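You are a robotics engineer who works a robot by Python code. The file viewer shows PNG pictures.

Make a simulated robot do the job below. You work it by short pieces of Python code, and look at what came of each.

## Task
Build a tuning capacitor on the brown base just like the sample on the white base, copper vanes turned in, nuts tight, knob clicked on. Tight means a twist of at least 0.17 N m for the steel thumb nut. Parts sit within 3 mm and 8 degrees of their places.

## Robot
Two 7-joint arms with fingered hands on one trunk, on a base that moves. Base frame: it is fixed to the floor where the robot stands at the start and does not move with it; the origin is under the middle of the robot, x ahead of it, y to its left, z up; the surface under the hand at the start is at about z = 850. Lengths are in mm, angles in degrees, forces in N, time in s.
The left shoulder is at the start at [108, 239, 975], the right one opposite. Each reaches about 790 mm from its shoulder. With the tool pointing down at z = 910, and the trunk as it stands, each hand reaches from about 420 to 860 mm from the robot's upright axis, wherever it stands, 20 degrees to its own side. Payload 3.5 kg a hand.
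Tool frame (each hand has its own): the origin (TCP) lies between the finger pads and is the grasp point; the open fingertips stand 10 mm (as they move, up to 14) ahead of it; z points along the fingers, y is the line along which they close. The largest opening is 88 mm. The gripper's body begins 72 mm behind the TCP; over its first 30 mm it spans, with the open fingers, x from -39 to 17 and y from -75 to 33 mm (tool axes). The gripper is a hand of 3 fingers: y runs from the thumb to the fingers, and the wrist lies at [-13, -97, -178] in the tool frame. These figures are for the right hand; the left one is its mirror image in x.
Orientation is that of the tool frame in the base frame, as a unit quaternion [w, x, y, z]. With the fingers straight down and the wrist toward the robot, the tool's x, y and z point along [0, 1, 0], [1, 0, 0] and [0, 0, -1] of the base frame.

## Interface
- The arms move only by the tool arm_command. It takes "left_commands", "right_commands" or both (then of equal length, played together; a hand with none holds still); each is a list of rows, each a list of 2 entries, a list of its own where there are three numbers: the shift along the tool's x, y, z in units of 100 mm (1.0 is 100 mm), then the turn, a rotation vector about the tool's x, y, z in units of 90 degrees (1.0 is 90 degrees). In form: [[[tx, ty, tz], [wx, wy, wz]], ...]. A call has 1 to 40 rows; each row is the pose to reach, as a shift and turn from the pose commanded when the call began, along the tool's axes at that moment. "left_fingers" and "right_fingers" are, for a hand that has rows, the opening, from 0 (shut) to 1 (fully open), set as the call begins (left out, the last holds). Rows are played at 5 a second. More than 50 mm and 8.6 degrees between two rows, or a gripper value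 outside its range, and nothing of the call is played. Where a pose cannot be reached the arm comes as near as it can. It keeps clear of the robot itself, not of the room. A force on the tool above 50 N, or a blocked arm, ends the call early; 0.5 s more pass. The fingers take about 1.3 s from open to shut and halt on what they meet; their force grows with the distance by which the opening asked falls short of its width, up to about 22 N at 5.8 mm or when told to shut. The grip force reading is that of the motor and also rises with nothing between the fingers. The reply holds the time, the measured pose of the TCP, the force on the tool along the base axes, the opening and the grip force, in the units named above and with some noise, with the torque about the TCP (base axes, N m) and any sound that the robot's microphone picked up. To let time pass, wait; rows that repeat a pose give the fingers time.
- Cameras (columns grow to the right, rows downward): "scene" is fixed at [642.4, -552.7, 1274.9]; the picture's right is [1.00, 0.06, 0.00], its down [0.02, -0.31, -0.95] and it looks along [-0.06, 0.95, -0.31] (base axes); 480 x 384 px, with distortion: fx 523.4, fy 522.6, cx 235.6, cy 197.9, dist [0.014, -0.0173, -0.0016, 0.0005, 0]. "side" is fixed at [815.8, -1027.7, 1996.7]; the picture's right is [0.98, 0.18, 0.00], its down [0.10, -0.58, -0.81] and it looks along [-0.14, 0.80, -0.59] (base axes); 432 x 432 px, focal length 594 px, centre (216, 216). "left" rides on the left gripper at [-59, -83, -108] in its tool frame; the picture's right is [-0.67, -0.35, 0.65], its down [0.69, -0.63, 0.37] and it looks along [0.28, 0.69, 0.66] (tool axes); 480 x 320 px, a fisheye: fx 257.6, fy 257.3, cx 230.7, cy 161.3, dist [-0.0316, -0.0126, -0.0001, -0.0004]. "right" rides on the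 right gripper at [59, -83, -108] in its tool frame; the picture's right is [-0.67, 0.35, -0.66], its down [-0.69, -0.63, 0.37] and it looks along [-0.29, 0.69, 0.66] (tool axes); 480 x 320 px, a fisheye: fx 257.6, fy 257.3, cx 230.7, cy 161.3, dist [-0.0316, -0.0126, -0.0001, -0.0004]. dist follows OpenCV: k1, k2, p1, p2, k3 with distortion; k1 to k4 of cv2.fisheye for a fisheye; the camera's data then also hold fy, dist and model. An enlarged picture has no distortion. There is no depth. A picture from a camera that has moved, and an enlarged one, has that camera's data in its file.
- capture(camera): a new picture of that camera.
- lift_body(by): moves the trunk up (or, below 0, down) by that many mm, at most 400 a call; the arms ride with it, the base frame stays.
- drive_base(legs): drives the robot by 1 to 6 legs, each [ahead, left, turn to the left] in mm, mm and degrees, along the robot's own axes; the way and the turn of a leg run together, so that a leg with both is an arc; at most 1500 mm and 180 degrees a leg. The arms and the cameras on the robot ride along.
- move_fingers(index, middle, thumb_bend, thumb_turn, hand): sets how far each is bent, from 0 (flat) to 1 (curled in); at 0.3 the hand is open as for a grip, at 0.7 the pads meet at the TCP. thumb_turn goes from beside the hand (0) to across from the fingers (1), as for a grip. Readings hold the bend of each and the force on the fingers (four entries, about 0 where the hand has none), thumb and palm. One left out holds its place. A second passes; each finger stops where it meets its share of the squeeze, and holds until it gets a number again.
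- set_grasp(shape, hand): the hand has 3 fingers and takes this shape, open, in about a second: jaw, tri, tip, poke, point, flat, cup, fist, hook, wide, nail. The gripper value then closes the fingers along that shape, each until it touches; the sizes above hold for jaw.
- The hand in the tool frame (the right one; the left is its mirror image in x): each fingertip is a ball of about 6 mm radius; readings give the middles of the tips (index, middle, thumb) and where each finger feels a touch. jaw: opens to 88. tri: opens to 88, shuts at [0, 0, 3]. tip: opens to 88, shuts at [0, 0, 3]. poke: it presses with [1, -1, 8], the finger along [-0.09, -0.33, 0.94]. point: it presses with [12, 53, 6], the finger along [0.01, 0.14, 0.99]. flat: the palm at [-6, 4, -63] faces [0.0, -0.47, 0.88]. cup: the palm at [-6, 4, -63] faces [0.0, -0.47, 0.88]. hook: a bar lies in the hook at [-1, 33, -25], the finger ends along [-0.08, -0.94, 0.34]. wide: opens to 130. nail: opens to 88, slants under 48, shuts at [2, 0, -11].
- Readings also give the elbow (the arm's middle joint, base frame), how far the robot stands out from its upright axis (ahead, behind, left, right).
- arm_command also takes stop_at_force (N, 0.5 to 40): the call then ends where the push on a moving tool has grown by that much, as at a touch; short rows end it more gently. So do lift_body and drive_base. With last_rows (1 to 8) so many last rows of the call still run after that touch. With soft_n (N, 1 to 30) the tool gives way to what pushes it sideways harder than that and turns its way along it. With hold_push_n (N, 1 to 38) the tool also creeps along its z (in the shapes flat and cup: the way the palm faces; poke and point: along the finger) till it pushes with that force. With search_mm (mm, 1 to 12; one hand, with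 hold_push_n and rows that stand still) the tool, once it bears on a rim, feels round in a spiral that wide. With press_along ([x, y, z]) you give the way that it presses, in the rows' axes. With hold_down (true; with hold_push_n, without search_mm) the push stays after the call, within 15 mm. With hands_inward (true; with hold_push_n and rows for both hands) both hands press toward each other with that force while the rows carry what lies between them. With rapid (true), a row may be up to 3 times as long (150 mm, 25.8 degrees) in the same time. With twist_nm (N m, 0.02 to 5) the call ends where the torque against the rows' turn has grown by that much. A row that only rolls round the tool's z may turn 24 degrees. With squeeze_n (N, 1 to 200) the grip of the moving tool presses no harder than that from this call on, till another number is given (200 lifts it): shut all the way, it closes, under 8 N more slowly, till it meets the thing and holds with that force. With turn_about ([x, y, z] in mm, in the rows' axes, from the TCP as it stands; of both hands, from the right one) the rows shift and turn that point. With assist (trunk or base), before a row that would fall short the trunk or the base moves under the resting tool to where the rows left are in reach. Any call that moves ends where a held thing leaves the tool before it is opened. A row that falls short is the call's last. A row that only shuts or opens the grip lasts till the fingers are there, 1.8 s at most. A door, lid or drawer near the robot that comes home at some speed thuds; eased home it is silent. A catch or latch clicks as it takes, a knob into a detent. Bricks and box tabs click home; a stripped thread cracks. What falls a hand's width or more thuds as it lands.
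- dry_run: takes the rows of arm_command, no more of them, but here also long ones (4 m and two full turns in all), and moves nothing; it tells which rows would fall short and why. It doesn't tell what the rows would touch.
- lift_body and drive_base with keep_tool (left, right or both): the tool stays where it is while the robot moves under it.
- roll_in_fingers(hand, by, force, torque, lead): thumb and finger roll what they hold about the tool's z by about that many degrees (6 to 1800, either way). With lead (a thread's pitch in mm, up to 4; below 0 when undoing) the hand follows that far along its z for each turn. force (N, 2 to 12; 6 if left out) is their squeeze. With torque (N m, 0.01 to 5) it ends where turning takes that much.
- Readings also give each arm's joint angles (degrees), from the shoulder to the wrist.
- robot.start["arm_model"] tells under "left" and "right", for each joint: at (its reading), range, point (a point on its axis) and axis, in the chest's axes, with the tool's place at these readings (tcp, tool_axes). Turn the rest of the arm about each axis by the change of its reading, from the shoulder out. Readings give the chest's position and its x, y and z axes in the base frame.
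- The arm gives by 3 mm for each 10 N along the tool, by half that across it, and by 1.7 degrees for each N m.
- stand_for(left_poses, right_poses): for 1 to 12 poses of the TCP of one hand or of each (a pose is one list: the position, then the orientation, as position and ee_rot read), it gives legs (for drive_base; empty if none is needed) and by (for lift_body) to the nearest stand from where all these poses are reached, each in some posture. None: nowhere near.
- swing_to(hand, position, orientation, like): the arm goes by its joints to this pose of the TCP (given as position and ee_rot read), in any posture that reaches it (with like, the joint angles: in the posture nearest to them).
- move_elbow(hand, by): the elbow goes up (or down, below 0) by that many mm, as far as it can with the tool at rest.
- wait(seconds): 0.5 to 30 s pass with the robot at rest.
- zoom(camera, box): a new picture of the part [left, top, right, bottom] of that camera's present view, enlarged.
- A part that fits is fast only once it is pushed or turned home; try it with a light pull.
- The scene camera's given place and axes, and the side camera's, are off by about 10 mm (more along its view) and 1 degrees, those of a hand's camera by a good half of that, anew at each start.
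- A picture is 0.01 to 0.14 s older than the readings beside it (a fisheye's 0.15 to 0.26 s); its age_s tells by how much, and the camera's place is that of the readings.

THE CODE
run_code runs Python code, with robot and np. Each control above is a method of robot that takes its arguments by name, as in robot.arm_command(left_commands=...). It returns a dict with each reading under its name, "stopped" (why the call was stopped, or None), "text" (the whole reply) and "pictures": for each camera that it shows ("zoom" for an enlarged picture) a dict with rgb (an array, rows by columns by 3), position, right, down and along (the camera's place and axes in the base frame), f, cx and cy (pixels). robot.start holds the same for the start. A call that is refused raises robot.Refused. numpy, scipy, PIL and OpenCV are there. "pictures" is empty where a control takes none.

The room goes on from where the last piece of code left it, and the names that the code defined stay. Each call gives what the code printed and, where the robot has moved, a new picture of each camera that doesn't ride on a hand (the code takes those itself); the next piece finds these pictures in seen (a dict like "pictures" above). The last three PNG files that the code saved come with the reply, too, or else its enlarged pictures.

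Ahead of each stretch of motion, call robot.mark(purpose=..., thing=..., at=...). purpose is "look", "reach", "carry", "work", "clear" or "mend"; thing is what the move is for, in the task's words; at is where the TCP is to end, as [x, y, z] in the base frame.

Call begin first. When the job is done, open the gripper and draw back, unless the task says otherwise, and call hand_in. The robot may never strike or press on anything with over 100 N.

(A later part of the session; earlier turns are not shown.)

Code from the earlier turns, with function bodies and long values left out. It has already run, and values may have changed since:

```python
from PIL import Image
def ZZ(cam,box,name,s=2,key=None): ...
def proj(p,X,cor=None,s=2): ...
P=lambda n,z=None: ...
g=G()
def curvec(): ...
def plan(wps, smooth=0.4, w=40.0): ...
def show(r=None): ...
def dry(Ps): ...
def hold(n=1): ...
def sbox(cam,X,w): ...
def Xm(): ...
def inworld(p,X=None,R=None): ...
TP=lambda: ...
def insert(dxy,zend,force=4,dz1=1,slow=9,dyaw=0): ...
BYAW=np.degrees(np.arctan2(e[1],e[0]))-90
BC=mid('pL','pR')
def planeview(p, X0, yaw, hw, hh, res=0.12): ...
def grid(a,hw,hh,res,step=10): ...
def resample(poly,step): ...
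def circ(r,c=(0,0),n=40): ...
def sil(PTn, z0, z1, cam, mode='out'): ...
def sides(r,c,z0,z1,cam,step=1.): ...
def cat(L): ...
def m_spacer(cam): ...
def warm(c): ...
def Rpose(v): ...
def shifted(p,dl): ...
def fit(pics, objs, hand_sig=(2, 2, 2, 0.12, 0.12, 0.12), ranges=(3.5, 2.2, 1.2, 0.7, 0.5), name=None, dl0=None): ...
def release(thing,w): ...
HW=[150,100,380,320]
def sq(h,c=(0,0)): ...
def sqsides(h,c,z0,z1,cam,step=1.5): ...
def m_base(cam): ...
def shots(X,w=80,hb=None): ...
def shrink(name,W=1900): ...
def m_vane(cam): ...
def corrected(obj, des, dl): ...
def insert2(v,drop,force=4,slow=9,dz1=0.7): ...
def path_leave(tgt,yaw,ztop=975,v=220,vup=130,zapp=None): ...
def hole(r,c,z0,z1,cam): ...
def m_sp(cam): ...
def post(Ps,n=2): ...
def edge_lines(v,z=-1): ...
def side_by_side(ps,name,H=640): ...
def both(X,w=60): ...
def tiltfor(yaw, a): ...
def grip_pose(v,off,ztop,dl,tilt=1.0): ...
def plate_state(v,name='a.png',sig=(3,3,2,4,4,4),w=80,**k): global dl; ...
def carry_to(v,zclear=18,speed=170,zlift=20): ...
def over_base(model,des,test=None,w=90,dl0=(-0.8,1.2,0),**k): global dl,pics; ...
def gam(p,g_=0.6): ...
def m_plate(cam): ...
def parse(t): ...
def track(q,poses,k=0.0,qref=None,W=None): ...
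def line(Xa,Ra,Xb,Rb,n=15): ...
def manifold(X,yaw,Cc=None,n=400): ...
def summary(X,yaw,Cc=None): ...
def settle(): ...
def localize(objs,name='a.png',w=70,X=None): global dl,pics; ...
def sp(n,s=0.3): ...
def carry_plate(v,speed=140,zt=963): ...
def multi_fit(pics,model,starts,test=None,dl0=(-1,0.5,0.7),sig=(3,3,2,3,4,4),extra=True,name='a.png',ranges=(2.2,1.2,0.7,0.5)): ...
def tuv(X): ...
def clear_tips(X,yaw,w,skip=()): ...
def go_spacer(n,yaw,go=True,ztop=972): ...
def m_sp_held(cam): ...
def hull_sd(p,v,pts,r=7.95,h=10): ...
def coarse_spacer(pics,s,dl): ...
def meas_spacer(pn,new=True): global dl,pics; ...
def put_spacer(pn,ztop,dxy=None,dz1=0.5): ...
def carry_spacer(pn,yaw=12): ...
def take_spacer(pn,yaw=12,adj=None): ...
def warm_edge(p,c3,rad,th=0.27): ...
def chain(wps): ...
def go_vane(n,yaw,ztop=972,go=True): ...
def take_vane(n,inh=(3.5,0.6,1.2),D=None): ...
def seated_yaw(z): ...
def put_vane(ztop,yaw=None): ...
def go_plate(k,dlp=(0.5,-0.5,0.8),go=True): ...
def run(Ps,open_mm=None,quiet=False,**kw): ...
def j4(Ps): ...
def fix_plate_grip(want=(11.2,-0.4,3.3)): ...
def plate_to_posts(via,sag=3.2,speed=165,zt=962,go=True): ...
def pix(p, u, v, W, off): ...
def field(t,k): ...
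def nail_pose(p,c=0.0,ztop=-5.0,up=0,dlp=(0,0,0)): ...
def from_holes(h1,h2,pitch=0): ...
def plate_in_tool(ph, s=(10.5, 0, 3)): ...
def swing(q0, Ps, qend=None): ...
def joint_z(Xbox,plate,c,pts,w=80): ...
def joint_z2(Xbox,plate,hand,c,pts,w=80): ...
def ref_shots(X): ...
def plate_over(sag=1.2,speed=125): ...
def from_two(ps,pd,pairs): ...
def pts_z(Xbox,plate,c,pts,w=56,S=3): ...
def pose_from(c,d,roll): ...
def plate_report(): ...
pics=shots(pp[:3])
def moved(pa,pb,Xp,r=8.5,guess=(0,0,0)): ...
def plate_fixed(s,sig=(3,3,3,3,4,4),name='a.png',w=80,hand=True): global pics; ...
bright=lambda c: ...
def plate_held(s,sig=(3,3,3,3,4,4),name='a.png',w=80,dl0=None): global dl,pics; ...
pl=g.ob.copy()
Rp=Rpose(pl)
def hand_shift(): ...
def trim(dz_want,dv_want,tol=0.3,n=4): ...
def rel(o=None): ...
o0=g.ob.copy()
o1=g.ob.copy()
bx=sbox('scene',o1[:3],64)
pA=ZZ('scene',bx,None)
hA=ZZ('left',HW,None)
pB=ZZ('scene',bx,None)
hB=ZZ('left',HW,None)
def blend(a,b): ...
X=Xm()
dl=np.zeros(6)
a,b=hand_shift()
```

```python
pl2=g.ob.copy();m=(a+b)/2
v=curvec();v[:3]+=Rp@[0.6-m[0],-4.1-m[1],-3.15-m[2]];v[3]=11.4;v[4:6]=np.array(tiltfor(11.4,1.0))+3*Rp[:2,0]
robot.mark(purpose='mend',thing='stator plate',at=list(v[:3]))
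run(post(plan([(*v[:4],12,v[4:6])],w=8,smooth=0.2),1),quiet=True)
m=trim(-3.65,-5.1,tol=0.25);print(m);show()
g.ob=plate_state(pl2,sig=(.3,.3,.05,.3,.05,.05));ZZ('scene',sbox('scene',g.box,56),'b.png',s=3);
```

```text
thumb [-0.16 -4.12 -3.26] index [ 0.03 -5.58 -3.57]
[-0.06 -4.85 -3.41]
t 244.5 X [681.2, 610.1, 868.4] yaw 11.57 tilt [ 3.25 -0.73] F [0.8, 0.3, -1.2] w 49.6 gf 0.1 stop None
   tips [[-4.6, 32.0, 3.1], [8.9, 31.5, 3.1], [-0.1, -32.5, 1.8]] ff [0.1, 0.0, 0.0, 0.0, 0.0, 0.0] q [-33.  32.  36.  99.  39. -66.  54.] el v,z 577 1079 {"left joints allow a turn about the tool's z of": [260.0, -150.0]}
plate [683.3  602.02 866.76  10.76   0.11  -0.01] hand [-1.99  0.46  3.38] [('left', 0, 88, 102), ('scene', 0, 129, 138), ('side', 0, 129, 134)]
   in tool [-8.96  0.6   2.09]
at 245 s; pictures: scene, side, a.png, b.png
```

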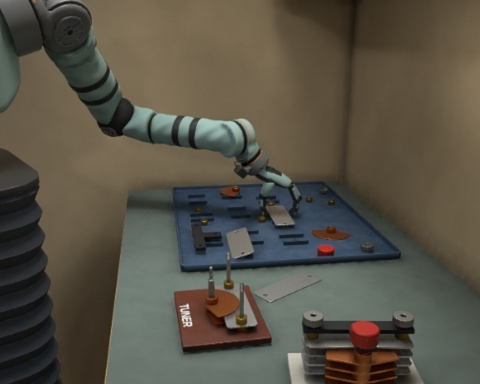

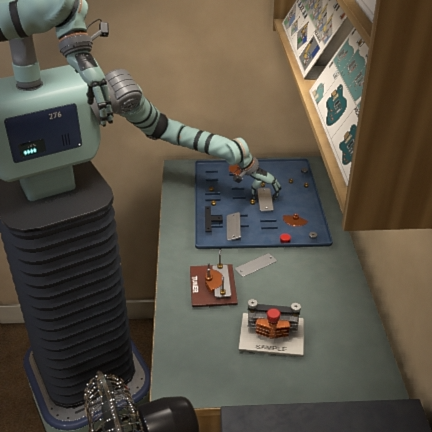

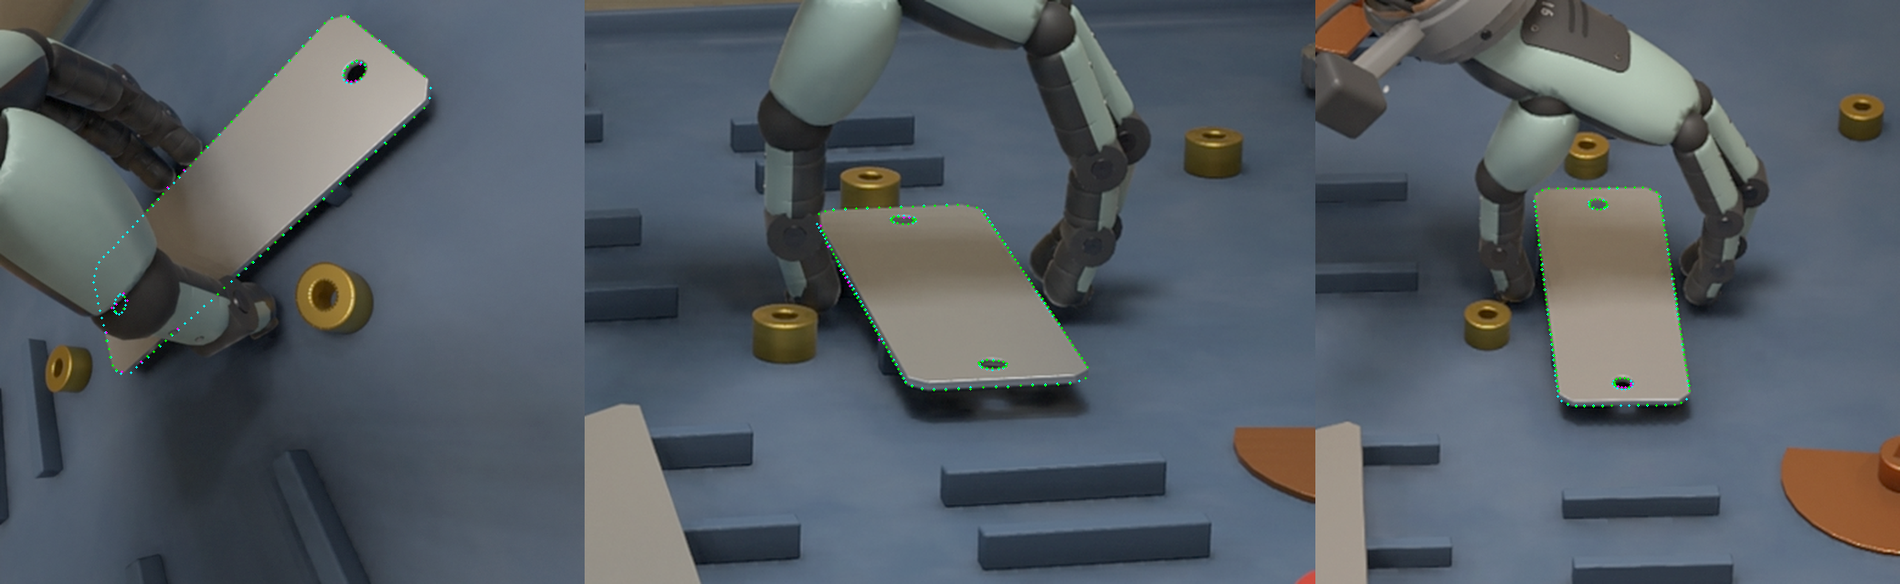

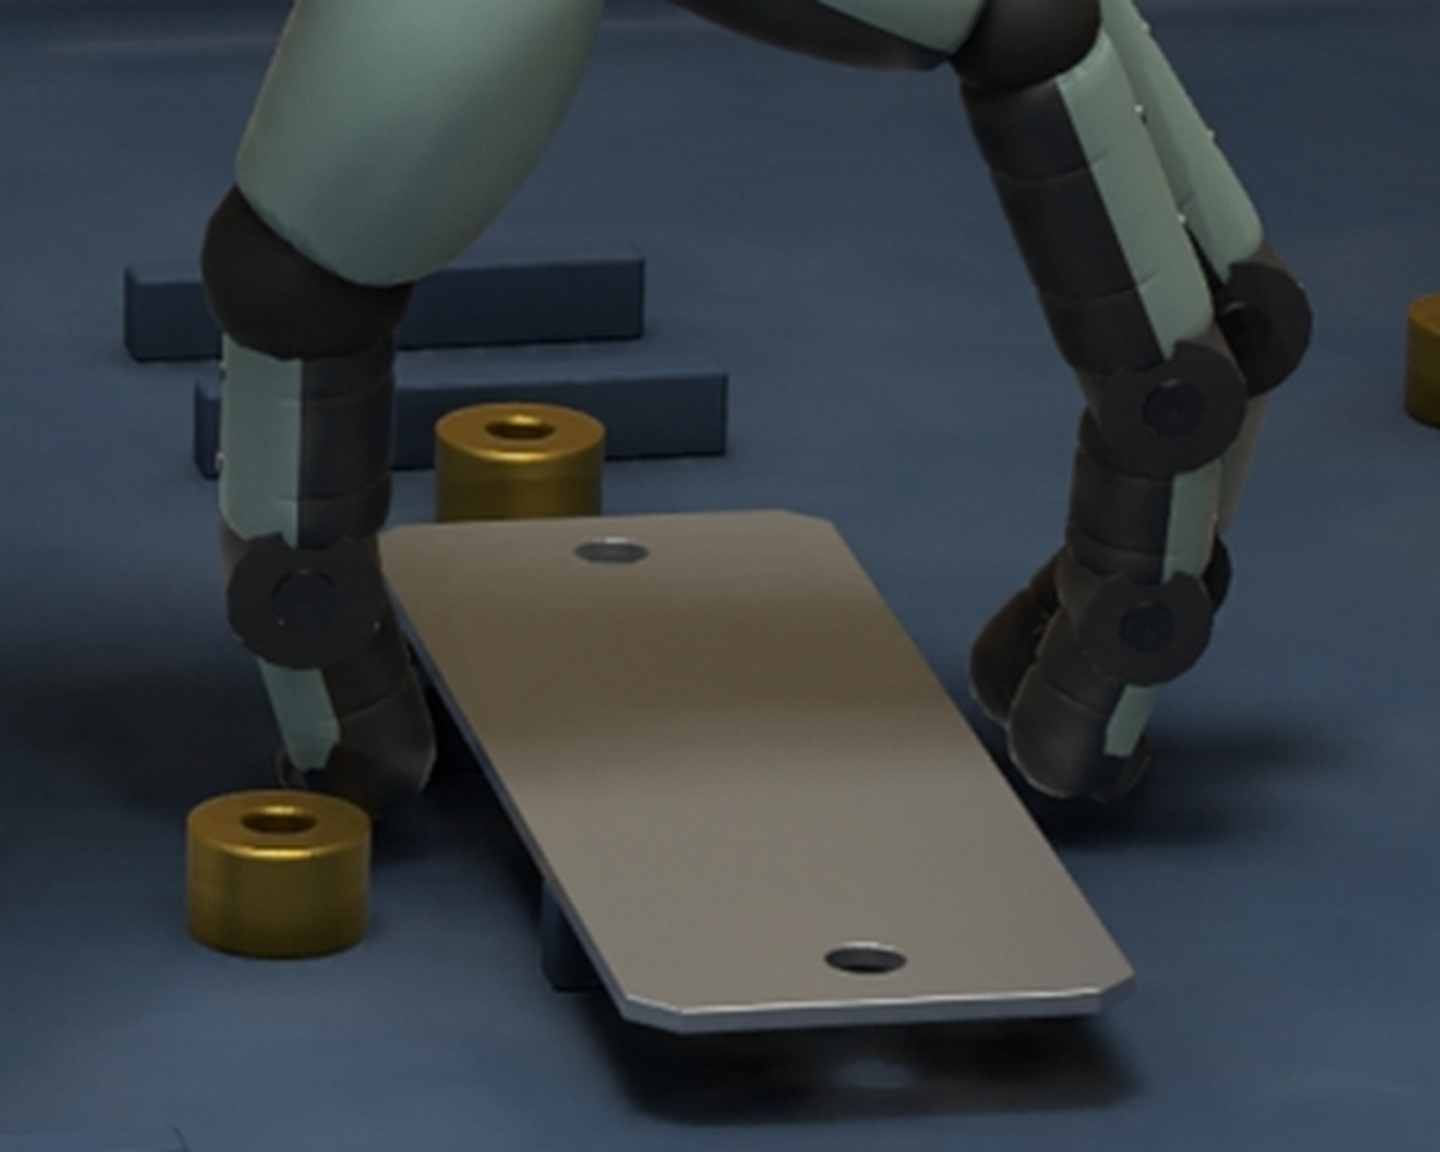

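```python
robot.mark(purpose='reach',thing='stator plate',at=list(Xm()))
run(hold(7),open_mm=36,squeeze_n=7.9)
g.ob=plate_state(g.ob,sig=(2,2,2,2,4,4));rel();o0=g.ob.copy()
if abs(o0[4])<1.2 and abs(o0[5])<1.5 and g.r['left_finger forces'][4]>5.5:
    X=Xm();robot.mark(purpose='carry',thing='stator plate',at=[X[0],X[1],X[2]+14])
    run(post(plan([(X[0],X[1],X[2]+14,None,25)]),4))
    g.ob=plate_state(o0+[0,0,14,0,1,0],name='b.png');rel()
```

```text
t 246.7 X [681.2, 610.1, 868.5] yaw 11.57 tilt [ 3.25 -0.73] F [-0.1, 0.3, 0.2] w 39.8 gf 8.0 stop None
   tips [[-5.4, 25.7, 3.3], [8.7, 25.2, 3.6], [0.1, -25.2, 1.9]] ff [4.7, 2.7, 0.0, 0.0, 7.4, 0.0] q [-33.  32.  36.  99.  39. -66.  54.] el v,z 577 1079 {'left_mean force': [0.07, 0.13, 0.24], 'left_touch': [[-5.3, 21.2, 2.9], [8.8, 21.9, 3.0], [0.0, -22.5, 1.4]], 'right_mean force': [0.0, -0.1, 0.03], "left joints allow a turn about the tool's z of": [260.0, -150.0]}
   cmd [682.91 610.1  865.94] reading-cmd [-1.71  0.    2.56]
plate [683.26 602.69 866.51  11.19   0.28  -0.62] hand [-1.57  0.21  3.68] [('left', 0, 86, 100), ('scene', 0, 112, 117), ('side', 0, 121, 128)]
   in tool [-8.    0.33  2.7 ]
   yaw,pitch,roll in hand [0.16 2.85 0.31]
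t 248.6 X [682.0, 610.1, 881.2] yaw 11.09 tilt [ 3.3  -0.49] F [-1.2, 1.5, -0.6] w 39.8 gf 8.2 stop None
   tips [[-5.4, 25.7, 3.3], [8.7, 25.2, 3.6], [0.1, -25.2, 1.9]] ff [4.5, 2.8, 0.0, 0.0, 7.4, 0.0] q [-34.  32.  36. 101.  41. -68.  54.] el v,z 578 1083 {'left_mean force': [-0.17, -0.09, -0.55], 'left_touch': [[-5.1, 22.1, 2.1], [8.7, 21.9, 2.9], [0.2, -22.5, 1.5]], 'right_mean force': [0.06, -0.12, 0.27], "left joints allow a turn about the tool's z of": [260.0, -150.0]}
   cmd [682.91 610.1  879.94] reading-cmd [-0.91  0.    1.26]
plate [683.47 602.15 879.67  10.47   2.17  -0.06] hand [-1.2  -0.49  2.98] [('left', 0, 86, 100), ('scene', 0, 112, 115), ('side', 0, 119, 131)]
   in tool [-7.82  0.2   2.85]
   yaw,pitch,roll in hand [0.88 0.89 0.48]
at 249 s; pictures: scene, side, a.png, b.png
```

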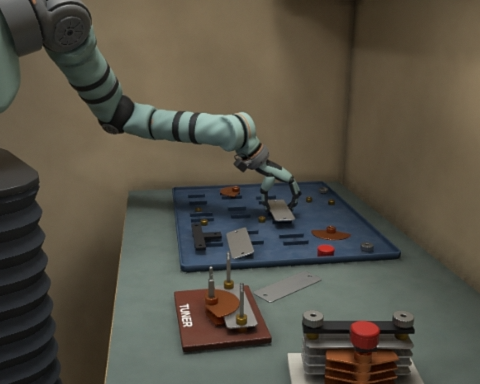

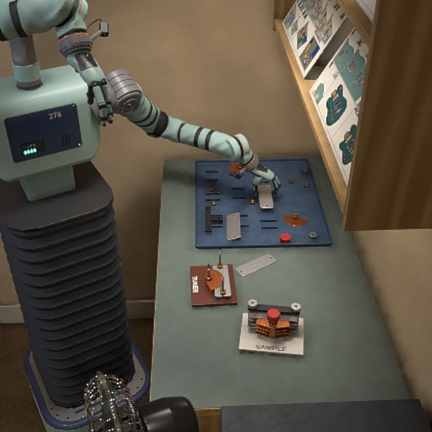

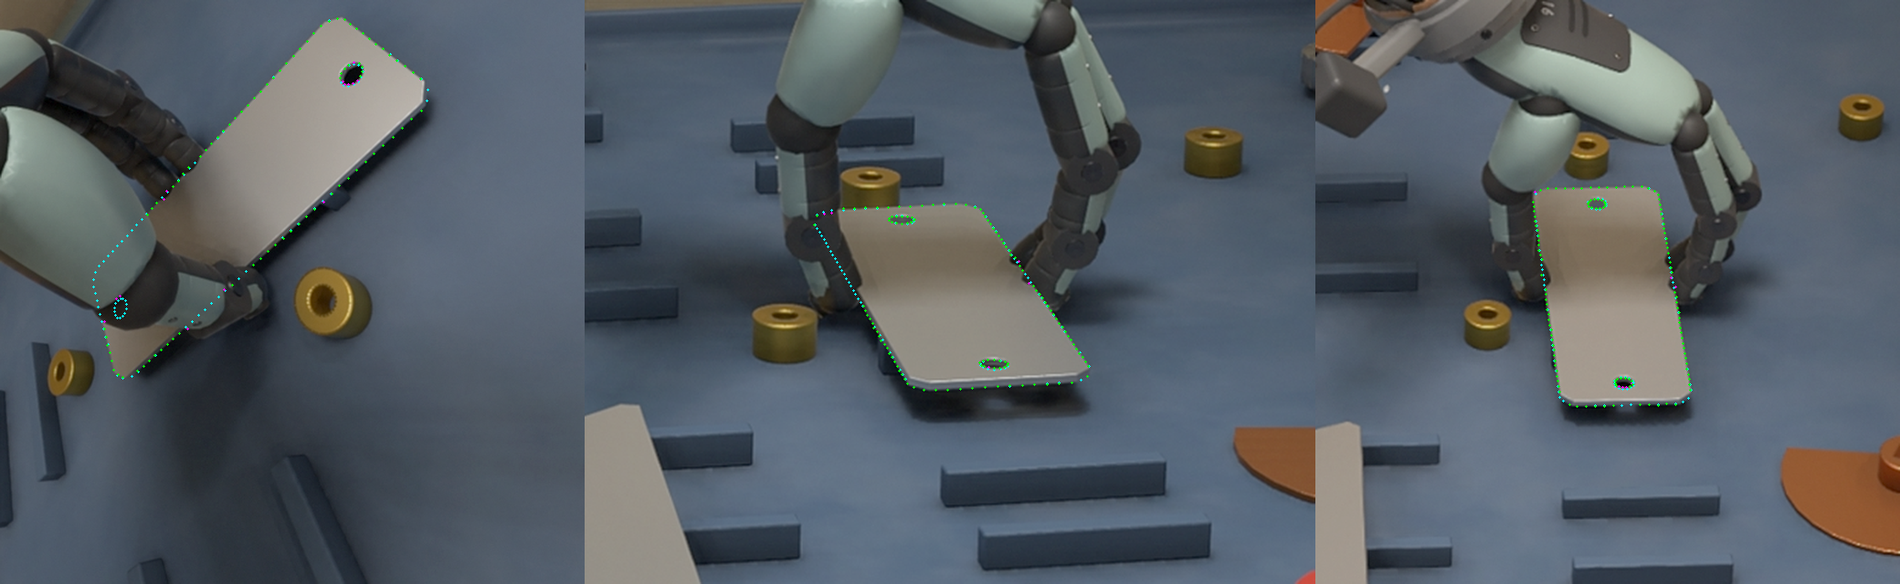

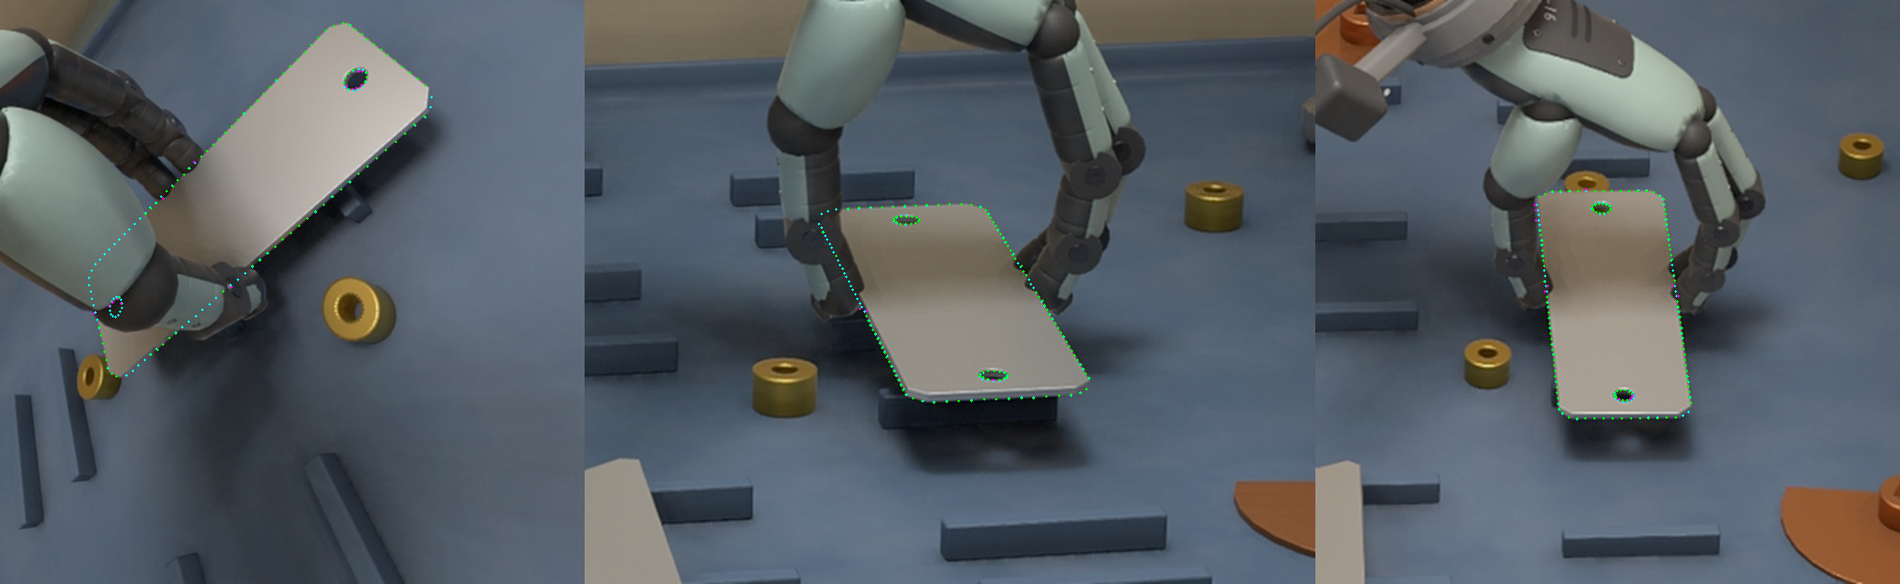

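```python
o1=g.ob.copy();X=Xm();tg=np.array([670,440,888.])
robot.mark(purpose='carry',thing='stator plate',at=list(tg))
Ps=post(plan([(X[0]-2,X[1]-25,886,None,55),(*tg,13.5,65,(2.0,-0.9))],smooth=0.6),1);print(dry(Ps).split('\n')[0],len(Ps))
r=run(Ps)
if not r['stopped']:
    settle();s=o1.copy();s[:3]+=tg-X;s[3]+=2;s[4]-=1
    g.ob=plate_state(s);rel()
```

```text
every row is in reach 18
t 252.3 X [669.5, 438.5, 888.2] yaw 13.21 tilt [ 2.06 -0.9 ] F [-0.1, -0.5, -0.6] w 39.7 gf 7.7 stop None
   tips [[-5.4, 25.7, 3.3], [8.9, 27.4, 3.3], [0.1, -25.2, 1.9]] ff [4.8, 2.1, 0.0, 0.0, 7.1, 0.0] q [-16.  22.  24. 113.  27. -94.  74.] el v,z 485 1023 {'left_touch': [[-5.4, 21.6, 3.7], [8.7, 21.7, 3.4], [-0.7, -22.6, 2.7]], "left joints allow a turn about the tool's z of": [300.0, -140.0]}
   cmd [670. 440. 888.] reading-cmd [-0.5 -1.5  0.2]
plate [670.45 431.7  888.2   12.1   -0.62  -0.46] hand [-1.82 -0.98  3.3 ] [('left', 0, 97, 102), ('scene', 0, 112, 118), ('side', 0, 121, 131)]
   in tool [-7.73  0.43  2.88]
   yaw,pitch,roll in hand [1.36 2.47 0.98]
at 253 s; pictures: scene, side, a.png
```

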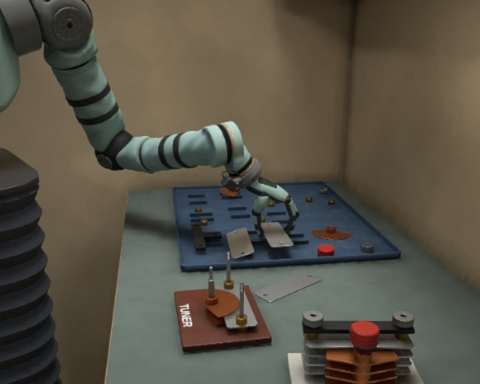

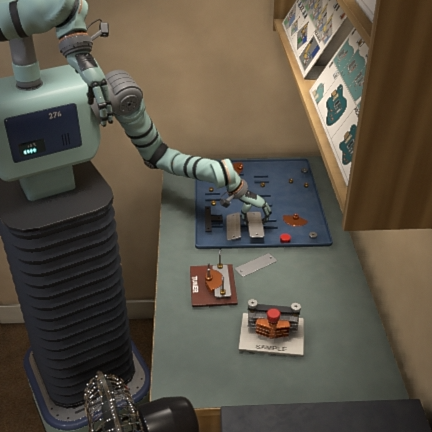

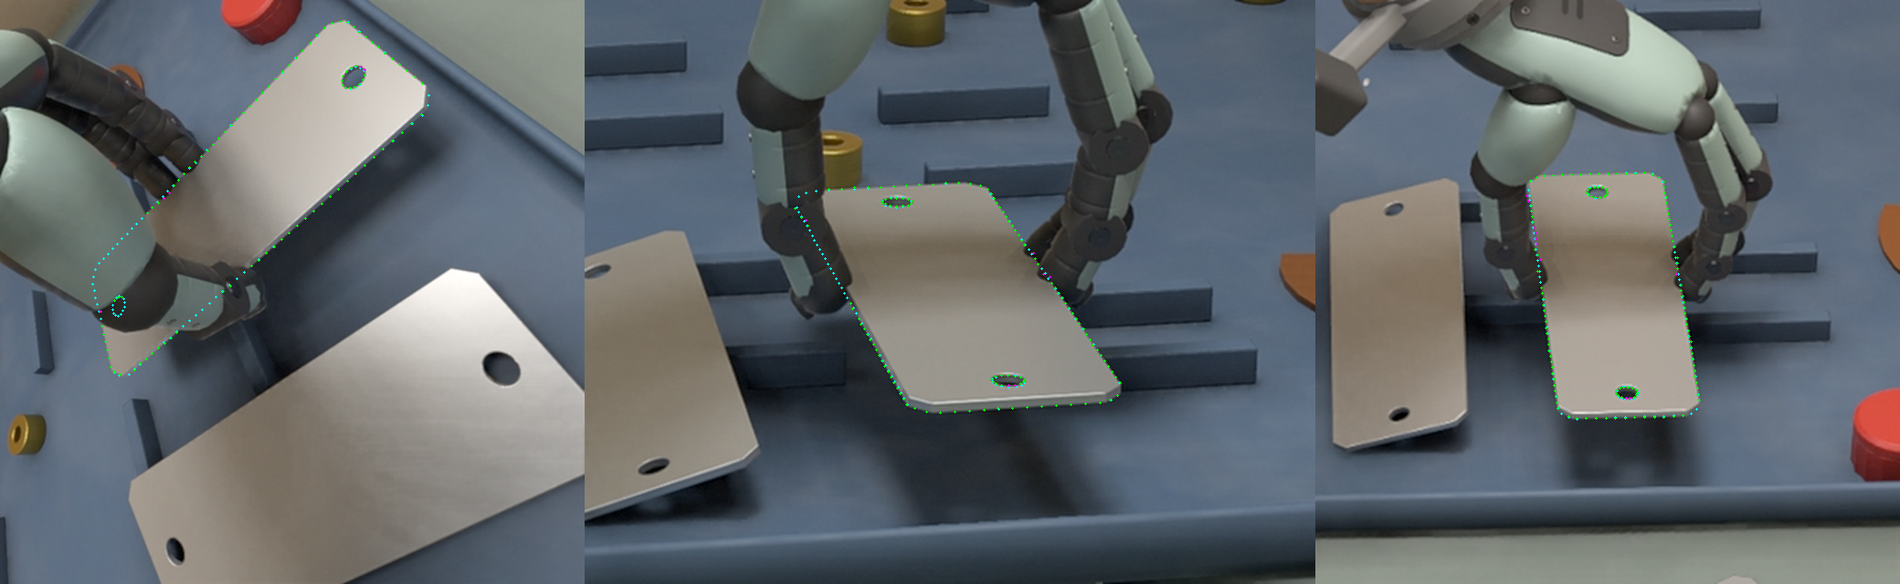

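```python
def plate_hover(via,dp=0.0,speed=65,zh=948.0):
    g.des=np.array([BC[0],BC[1],zh,BYAW,0,0])
    pred=g.ob.copy();e=np.array([np.cos(np.radians(pred[3])),np.sin(np.radians(pred[3]))]);pred[4:6]+=dp*e
    v=corrected(pred,g.des,dl);v[:3]+=dl[:3]-np.array([-1.4,0.5,1.2]);c=curvec();print(v)
    wps=[]
    for i,w in enumerate(via):
        a=c+(v-c)*(i+1)/len(via);wps.append((*w,a[3],speed,a[4:6]))
    Ps=post(plan(wps+[(v[0],v[1]+12,v[2]+5,v[3],speed),(*v[:4],35)],smooth=0.6),2);t=dry(Ps);J=j4(Ps);print(len(Ps),t.split('\n')[0],J.max())
    if not t.startswith('every row') or J.max()>140: print(t,J);return
    robot.mark(purpose='carry',thing='stator plate',at=list(v[:3]))
    r=run(Ps)
    if r['stopped']: return
    g.ob=over_base(m_plate,g.des,dl0=g.hb);print('in tool',(g.ob[:3]-g.Xc-dl[:3])@g.Rc,'des-ob',g.des-g.ob);rel()
plate_hover([(660,405,900),(618,312,957)],dp=-0.8)
```

```text
[606.19 182.32 950.1   15.37   3.41  -0.16]
28 every row is in reach 123.0
t 259.1 X [604.3, 182.6, 949.8] yaw 15.17 tilt [ 3.39 -0.28] F [0.6, 0.7, -1.3] w 39.6 gf 8.6 stop None
   tips [[-5.4, 25.7, 3.3], [9.0, 25.8, 2.7], [0.0, -26.0, 2.9]] ff [4.7, 2.6, 0.0, 0.0, 7.1, 0.0] q [  15.    5.    1.  108.   18. -134.  104.] el v,z 287 1004 {'left_mean force': [-0.1, 0.0, -0.38], 'left_touch': [[-5.0, 21.5, 3.2], [8.6, 21.5, 2.6], [-0.2, -23.1, 3.2]], 'right_mean force': [0.11, 0.13, 0.05], "left joints allow a turn about the tool's z of": [340.0, -50.0]}
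   cmd [606.19 182.32 950.1 ] reading-cmd [-1.89  0.28 -0.3 ]
thing [605.61 175.09 949.12  15.04   1.3    3.05] sd [0.04 0.15 0.1  0.06 0.08 0.18] 
base [ 0.    0.01 -0.03 -0.    0.    0.  ] hand [-2.71  0.03  1.4 ] [('left', 0, 87, 101), ('left', 1, 86, 103), ('scene', 0, 94, 111), ('scene', 1, 84, 91), ('side', 0, 103, 126), ('side', 1, 103, 106)]
in tool [-7.69  0.09  1.95] des-ob [ 1.65  0.57 -1.12 -1.02 -1.3  -3.05]
   yaw,pitch,roll in hand [0.38 1.2  3.64]
at 259 s; pictures: scene, side, a.png
```

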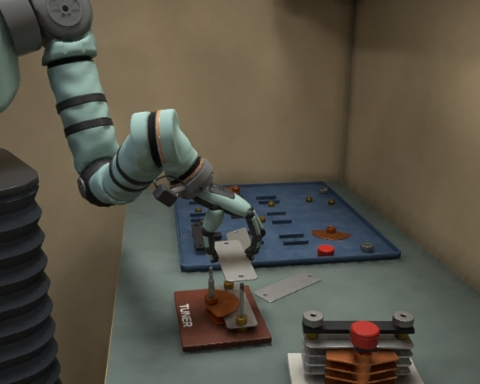

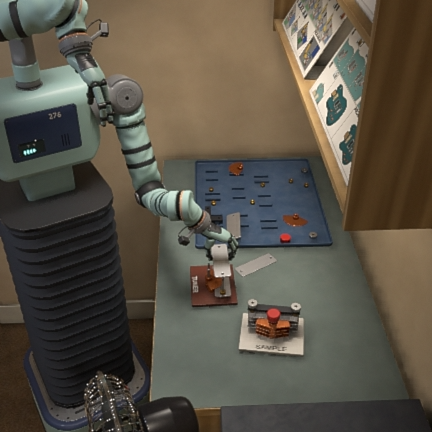

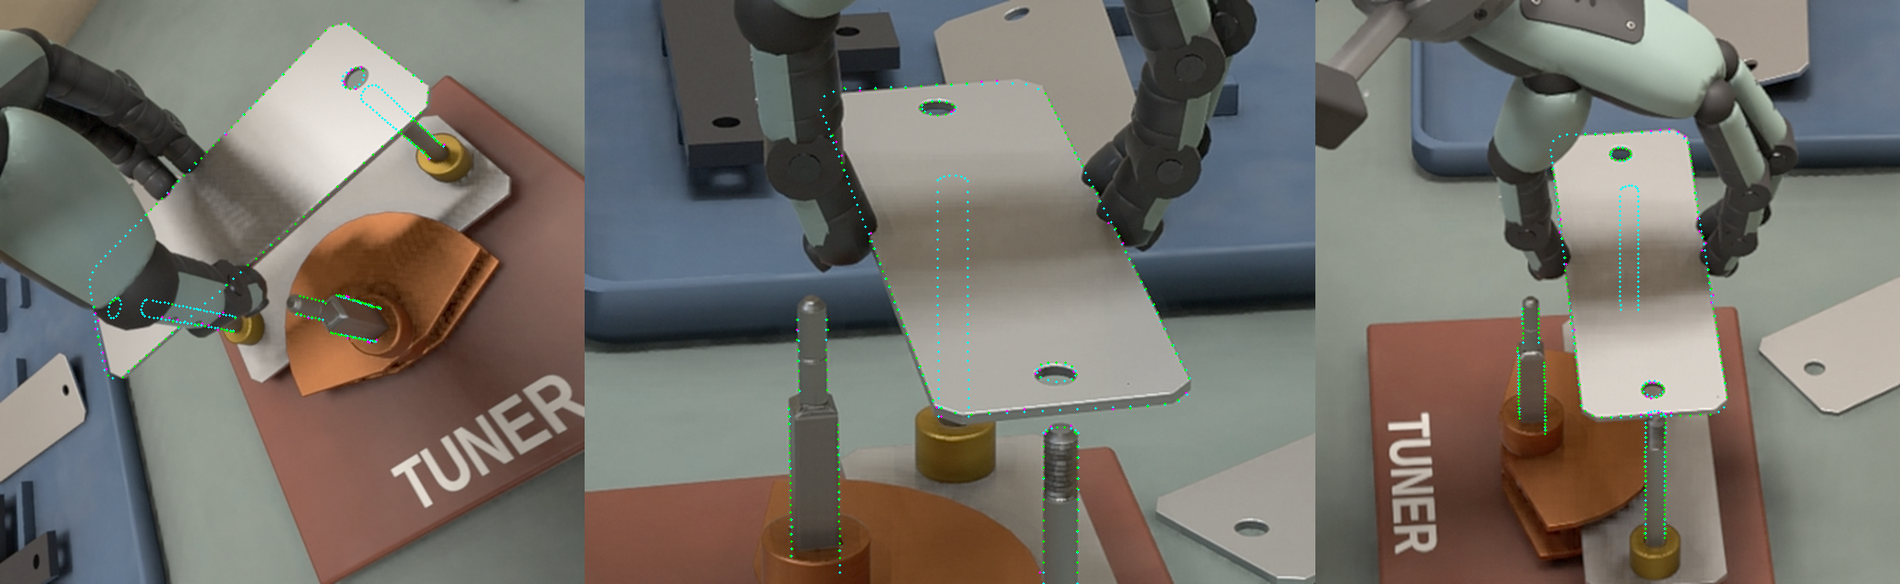

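```python
import inspect
o=over_base(m_plate,g.des,dl0=g.hb);print(g.des-o);show()
```

```text
thing [605.6  175.05 949.17  15.05   1.28   2.95] sd [0.04 0.15 0.1  0.06 0.08 0.18] 
base [ 0.    0.01 -0.03 -0.01  0.    0.  ] hand [-2.78 -0.02  1.54] [('left', 0, 88, 100), ('left', 1, 82, 100), ('scene', 0, 91, 110), ('scene', 1, 85, 92), ('side', 0, 101, 126), ('side', 1, 103, 106)]
[ 1.66  0.61 -1.17 -1.02 -1.28 -2.95]
t 259.1 X [604.3, 182.6, 949.8] yaw 15.17 tilt [ 3.39 -0.28] F [0.6, 0.7, -1.3] w 39.6 gf 8.6 stop None
   tips [[-5.4, 25.7, 3.3], [9.0, 25.8, 2.7], [0.0, -26.0, 2.9]] ff [4.7, 2.6, 0.0, 0.0, 7.1, 0.0] q [  15.    5.    1.  108.   18. -134.  104.] el v,z 287 1004 {'left_mean force': [-0.1, 0.0, -0.38], 'left_touch': [[-5.0, 21.5, 3.2], [8.6, 21.5, 2.6], [-0.2, -23.1, 3.2]], 'right_mean force': [0.11, 0.13, 0.05], "left joints allow a turn about the tool's z of": [340.0, -50.0]}
at 259 s; pictures: a.png
```

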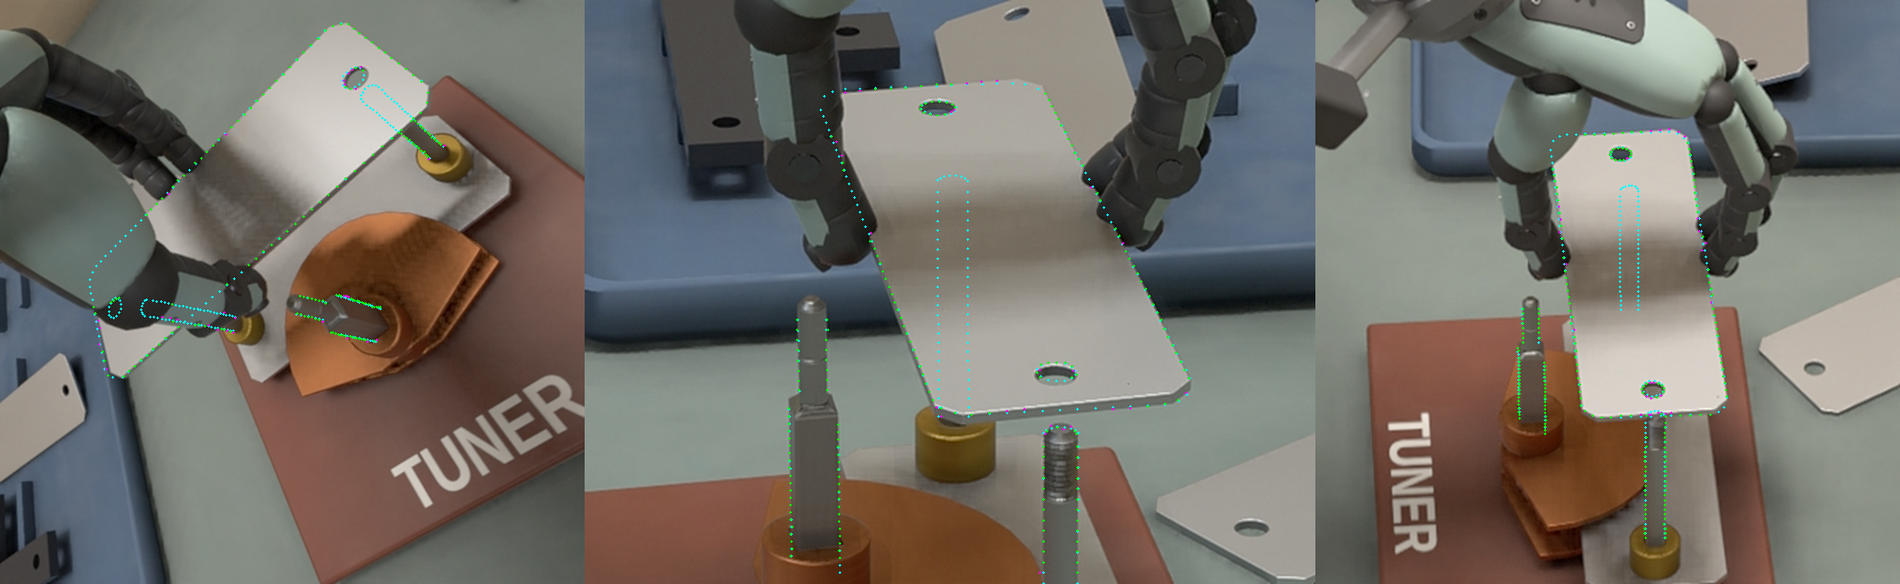

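```python
g.ob=o
d2=np.array([BC[0],BC[1],g.ob[2],BYAW,-0.34,1.26])
v=corrected(g.ob,d2,dl);print(v,curvec())
drop=g.ob[2]-940.5
robot.mark(purpose='carry',thing='stator plate',at=[v[0],v[1],v[2]-drop-7.5])
Ps=post(plan([(v[0],v[1],v[2]-3,v[3],10,v[4:6]),(v[0],v[1],v[2]-drop,None,12)],smooth=0.2,w=10),1)
r=run(Ps,stop_at_force=2.5)
g.des=np.array([BC[0],BC[1],940.5,BYAW,0,0])
g.ob=over_base(m_plate,g.des+[0,0,0,0,-.34,1.26],dl0=dl[:3]);print(g.des-g.ob)
```

```text
[607.9  183.03 949.83  14.4    1.73  -1.88] [606.19 182.32 950.1   15.34   3.41  -0.16]
t 260.8 X [607.6, 183.6, 941.4] yaw 14.36 tilt [ 1.85 -1.73] F [0.4, 0.5, 0.0] w 39.6 gf 8.3 stop None
   tips [[-5.4, 25.7, 3.3], [9.2, 26.6, 3.6], [1.2, -26.0, 1.7]] ff [4.6, 2.8, 0.1, 0.0, 7.4, 0.0] q [  13.    8.   -1.  108.   17. -130.  104.] el v,z 304 1002 {'left_touch': [[-5.2, 22.2, 2.6], [8.1, 22.6, 3.2], [1.2, -21.7, 1.5]], "left joints allow a turn about the tool's z of": [340.0, -50.0]}
   cmd [607.9  183.03 941.16] reading-cmd [-0.3   0.57  0.24]
thing [607.54 177.94 939.79  12.55   0.06   1.3 ] sd [0.04 0.14 0.1  0.06 0.08 0.2 ] 
base [ 0.01  0.02  0.01 -0.   -0.   -0.  ] hand [-3.    1.61  1.75] [('left', 0, 87, 100), ('left', 1, 74, 97), ('scene', 0, 90, 117), ('scene', 1, 82, 89), ('side', 0, 107, 129), ('side', 1, 105, 106)]
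[-0.28 -2.28  0.71  1.47 -0.06 -1.3 ]
at 261 s; pictures: scene, side, a.png
```

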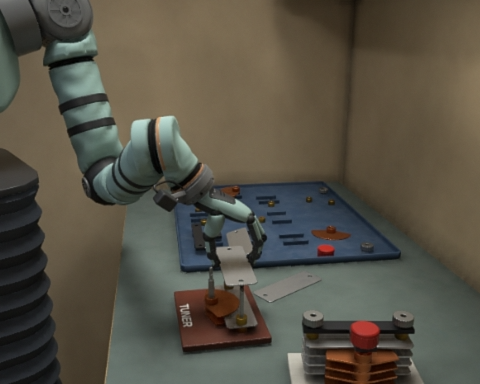

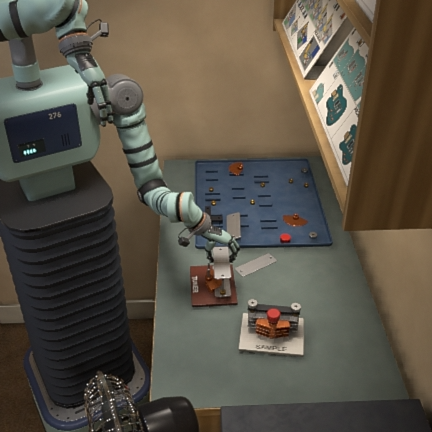

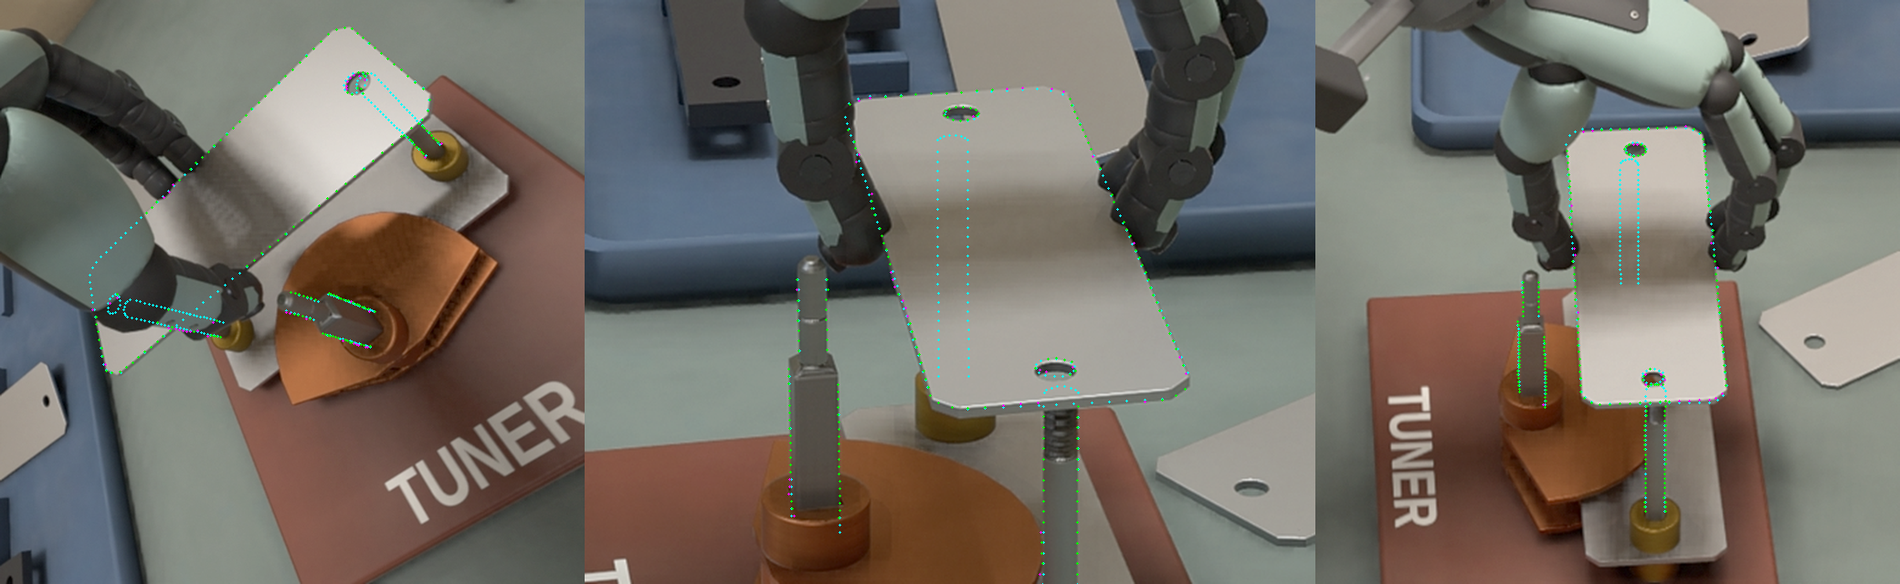

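```python
a=ZZ('scene',sbox('scene',P('sh',940),36),None);b=ZZ('side',sbox('side',P('sh',940),30),None)
c=ZZ('left',[190,170,330,280],None) if False else None
p=pics[0];print(HW, p['rgb'].shape)
uv=proj(shifted(p,dl),np.array([P('sh',938.3)]),s=1);print(uv)
u,vv=uv[0];crop=p['rgb'][int(vv-70):int(vv+70),int(u-90):int(u+50)]
ims=[Image.fromarray(x).resize((int(640*x.shape[1]/x.shape[0]),640),Image.LANCZOS) for x in (crop,a['rgb'],b['rgb'])]
Image.fromarray(np.hstack([np.array(i) for i in ims])).save('a.png');shrink('a.png')
```

```text
[150, 100, 380, 320] (480, 480, 3)
[[229.85 245.45]]
at 261 s; pictures: a.png
```

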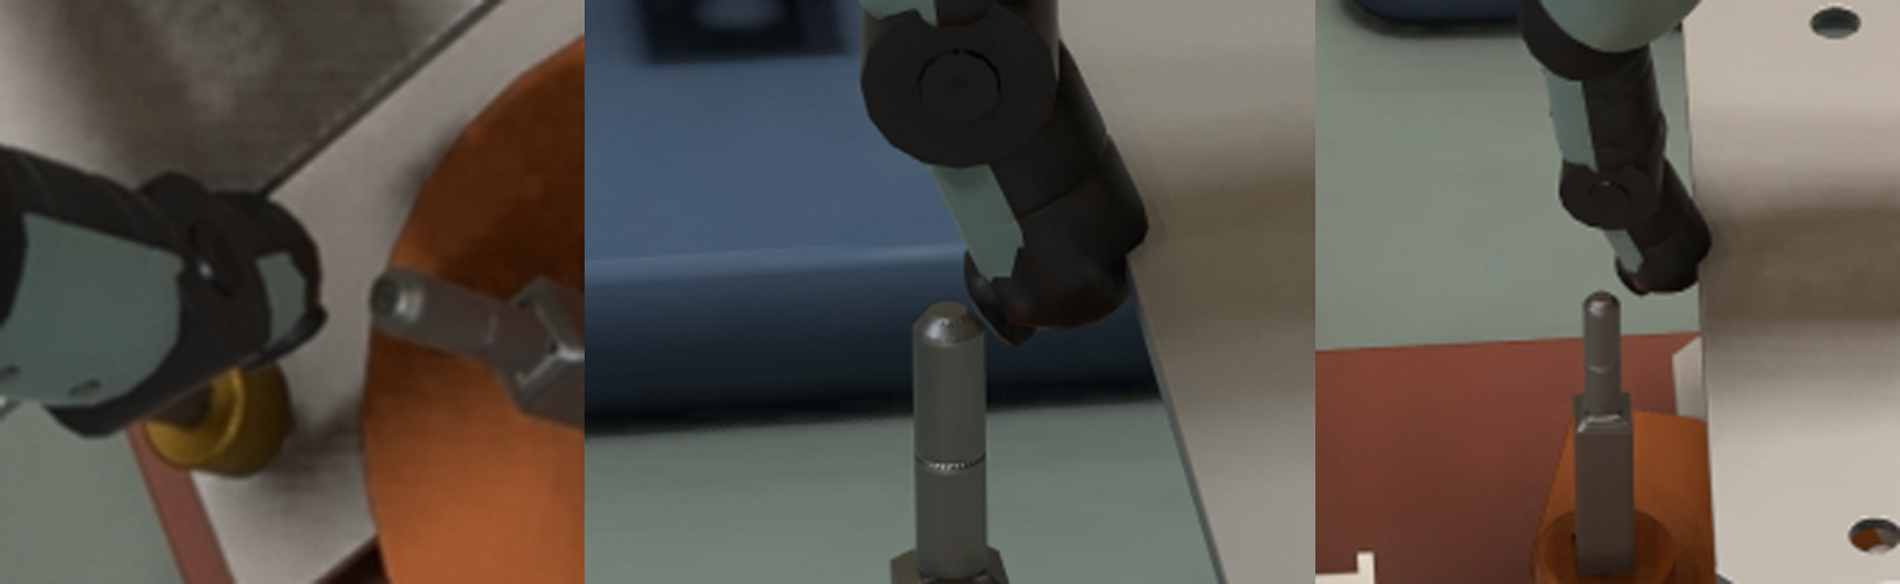

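```python
rel();print((g.ob[:3]-g.Xc-dl[:3])@g.Rc)
d2=np.array([BC[0],BC[1],g.ob[2],BYAW-0.2,g.ob[4],g.ob[5]-0.3])
v=corrected(g.ob,d2,dl);print(v,curvec())
Ps=post(plan([(v[0],v[1],v[2]-0.8,v[3],8,v[4:6])],smooth=0.2,w=6),1)
r=run(Ps,stop_at_force=2.5)
g.des[2]=939
g.ob=over_base(m_plate,g.des+[0,0,0,0,-.34,1.0],dl0=dl[:3]);print(g.des-g.ob);rel();print((g.ob[:3]-g.Xc-dl[:3])@g.Rc)
```

```text
yaw,pitch,roll in hand [1.84 0.94 3.47]
[-7.21  0.77  3.01]
[607.46 180.69 941.15  15.65   1.8   -2.14] [607.9  183.03 941.16  14.37   1.73  -1.88]
t 262.0 X [607.1, 182.3, 940.6] yaw 15.34 tilt [ 1.84 -2.12] F [-1.1, 1.7, -0.8] w 39.7 gf 7.9 stop None
   tips [[-5.4, 25.7, 3.3], [8.9, 26.3, 2.9], [0.2, -26.3, 1.6]] ff [5.0, 2.5, 0.0, 0.0, 7.5, 0.1] q [  13.    7.   -1.  108.   16. -130.  105.] el v,z 296 1004 {'left_touch': [[-5.5, 22.1, 2.8], [9.1, 21.7, 2.6], [-0.8, -22.2, 2.0]], "left joints allow a turn about the tool's z of": [340.0, -50.0]}
   cmd [607.46 180.69 940.35] reading-cmd [-0.36  1.61  0.25]
thing [608.04 175.3  938.74  14.57  -0.52   1.7 ] sd [0.05 0.15 0.1  0.06 0.08 0.18] 
base [ 0.01  0.01  0.02 -0.01 -0.   -0.  ] hand [-1.69  1.74  0.38] [('left', 0, 81, 96), ('left', 1, 85, 103), ('scene', 0, 87, 112), ('scene', 1, 84, 94), ('side', 0, 102, 124), ('side', 1, 103, 110)]
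[-0.78  0.36  0.26 -0.55  0.52 -1.7 ]
   yaw,pitch,roll in hand [1.05 1.28 4.3 ]
[-7.52  0.18  1.85]
at 262 s; pictures: scene, side, a.png
```

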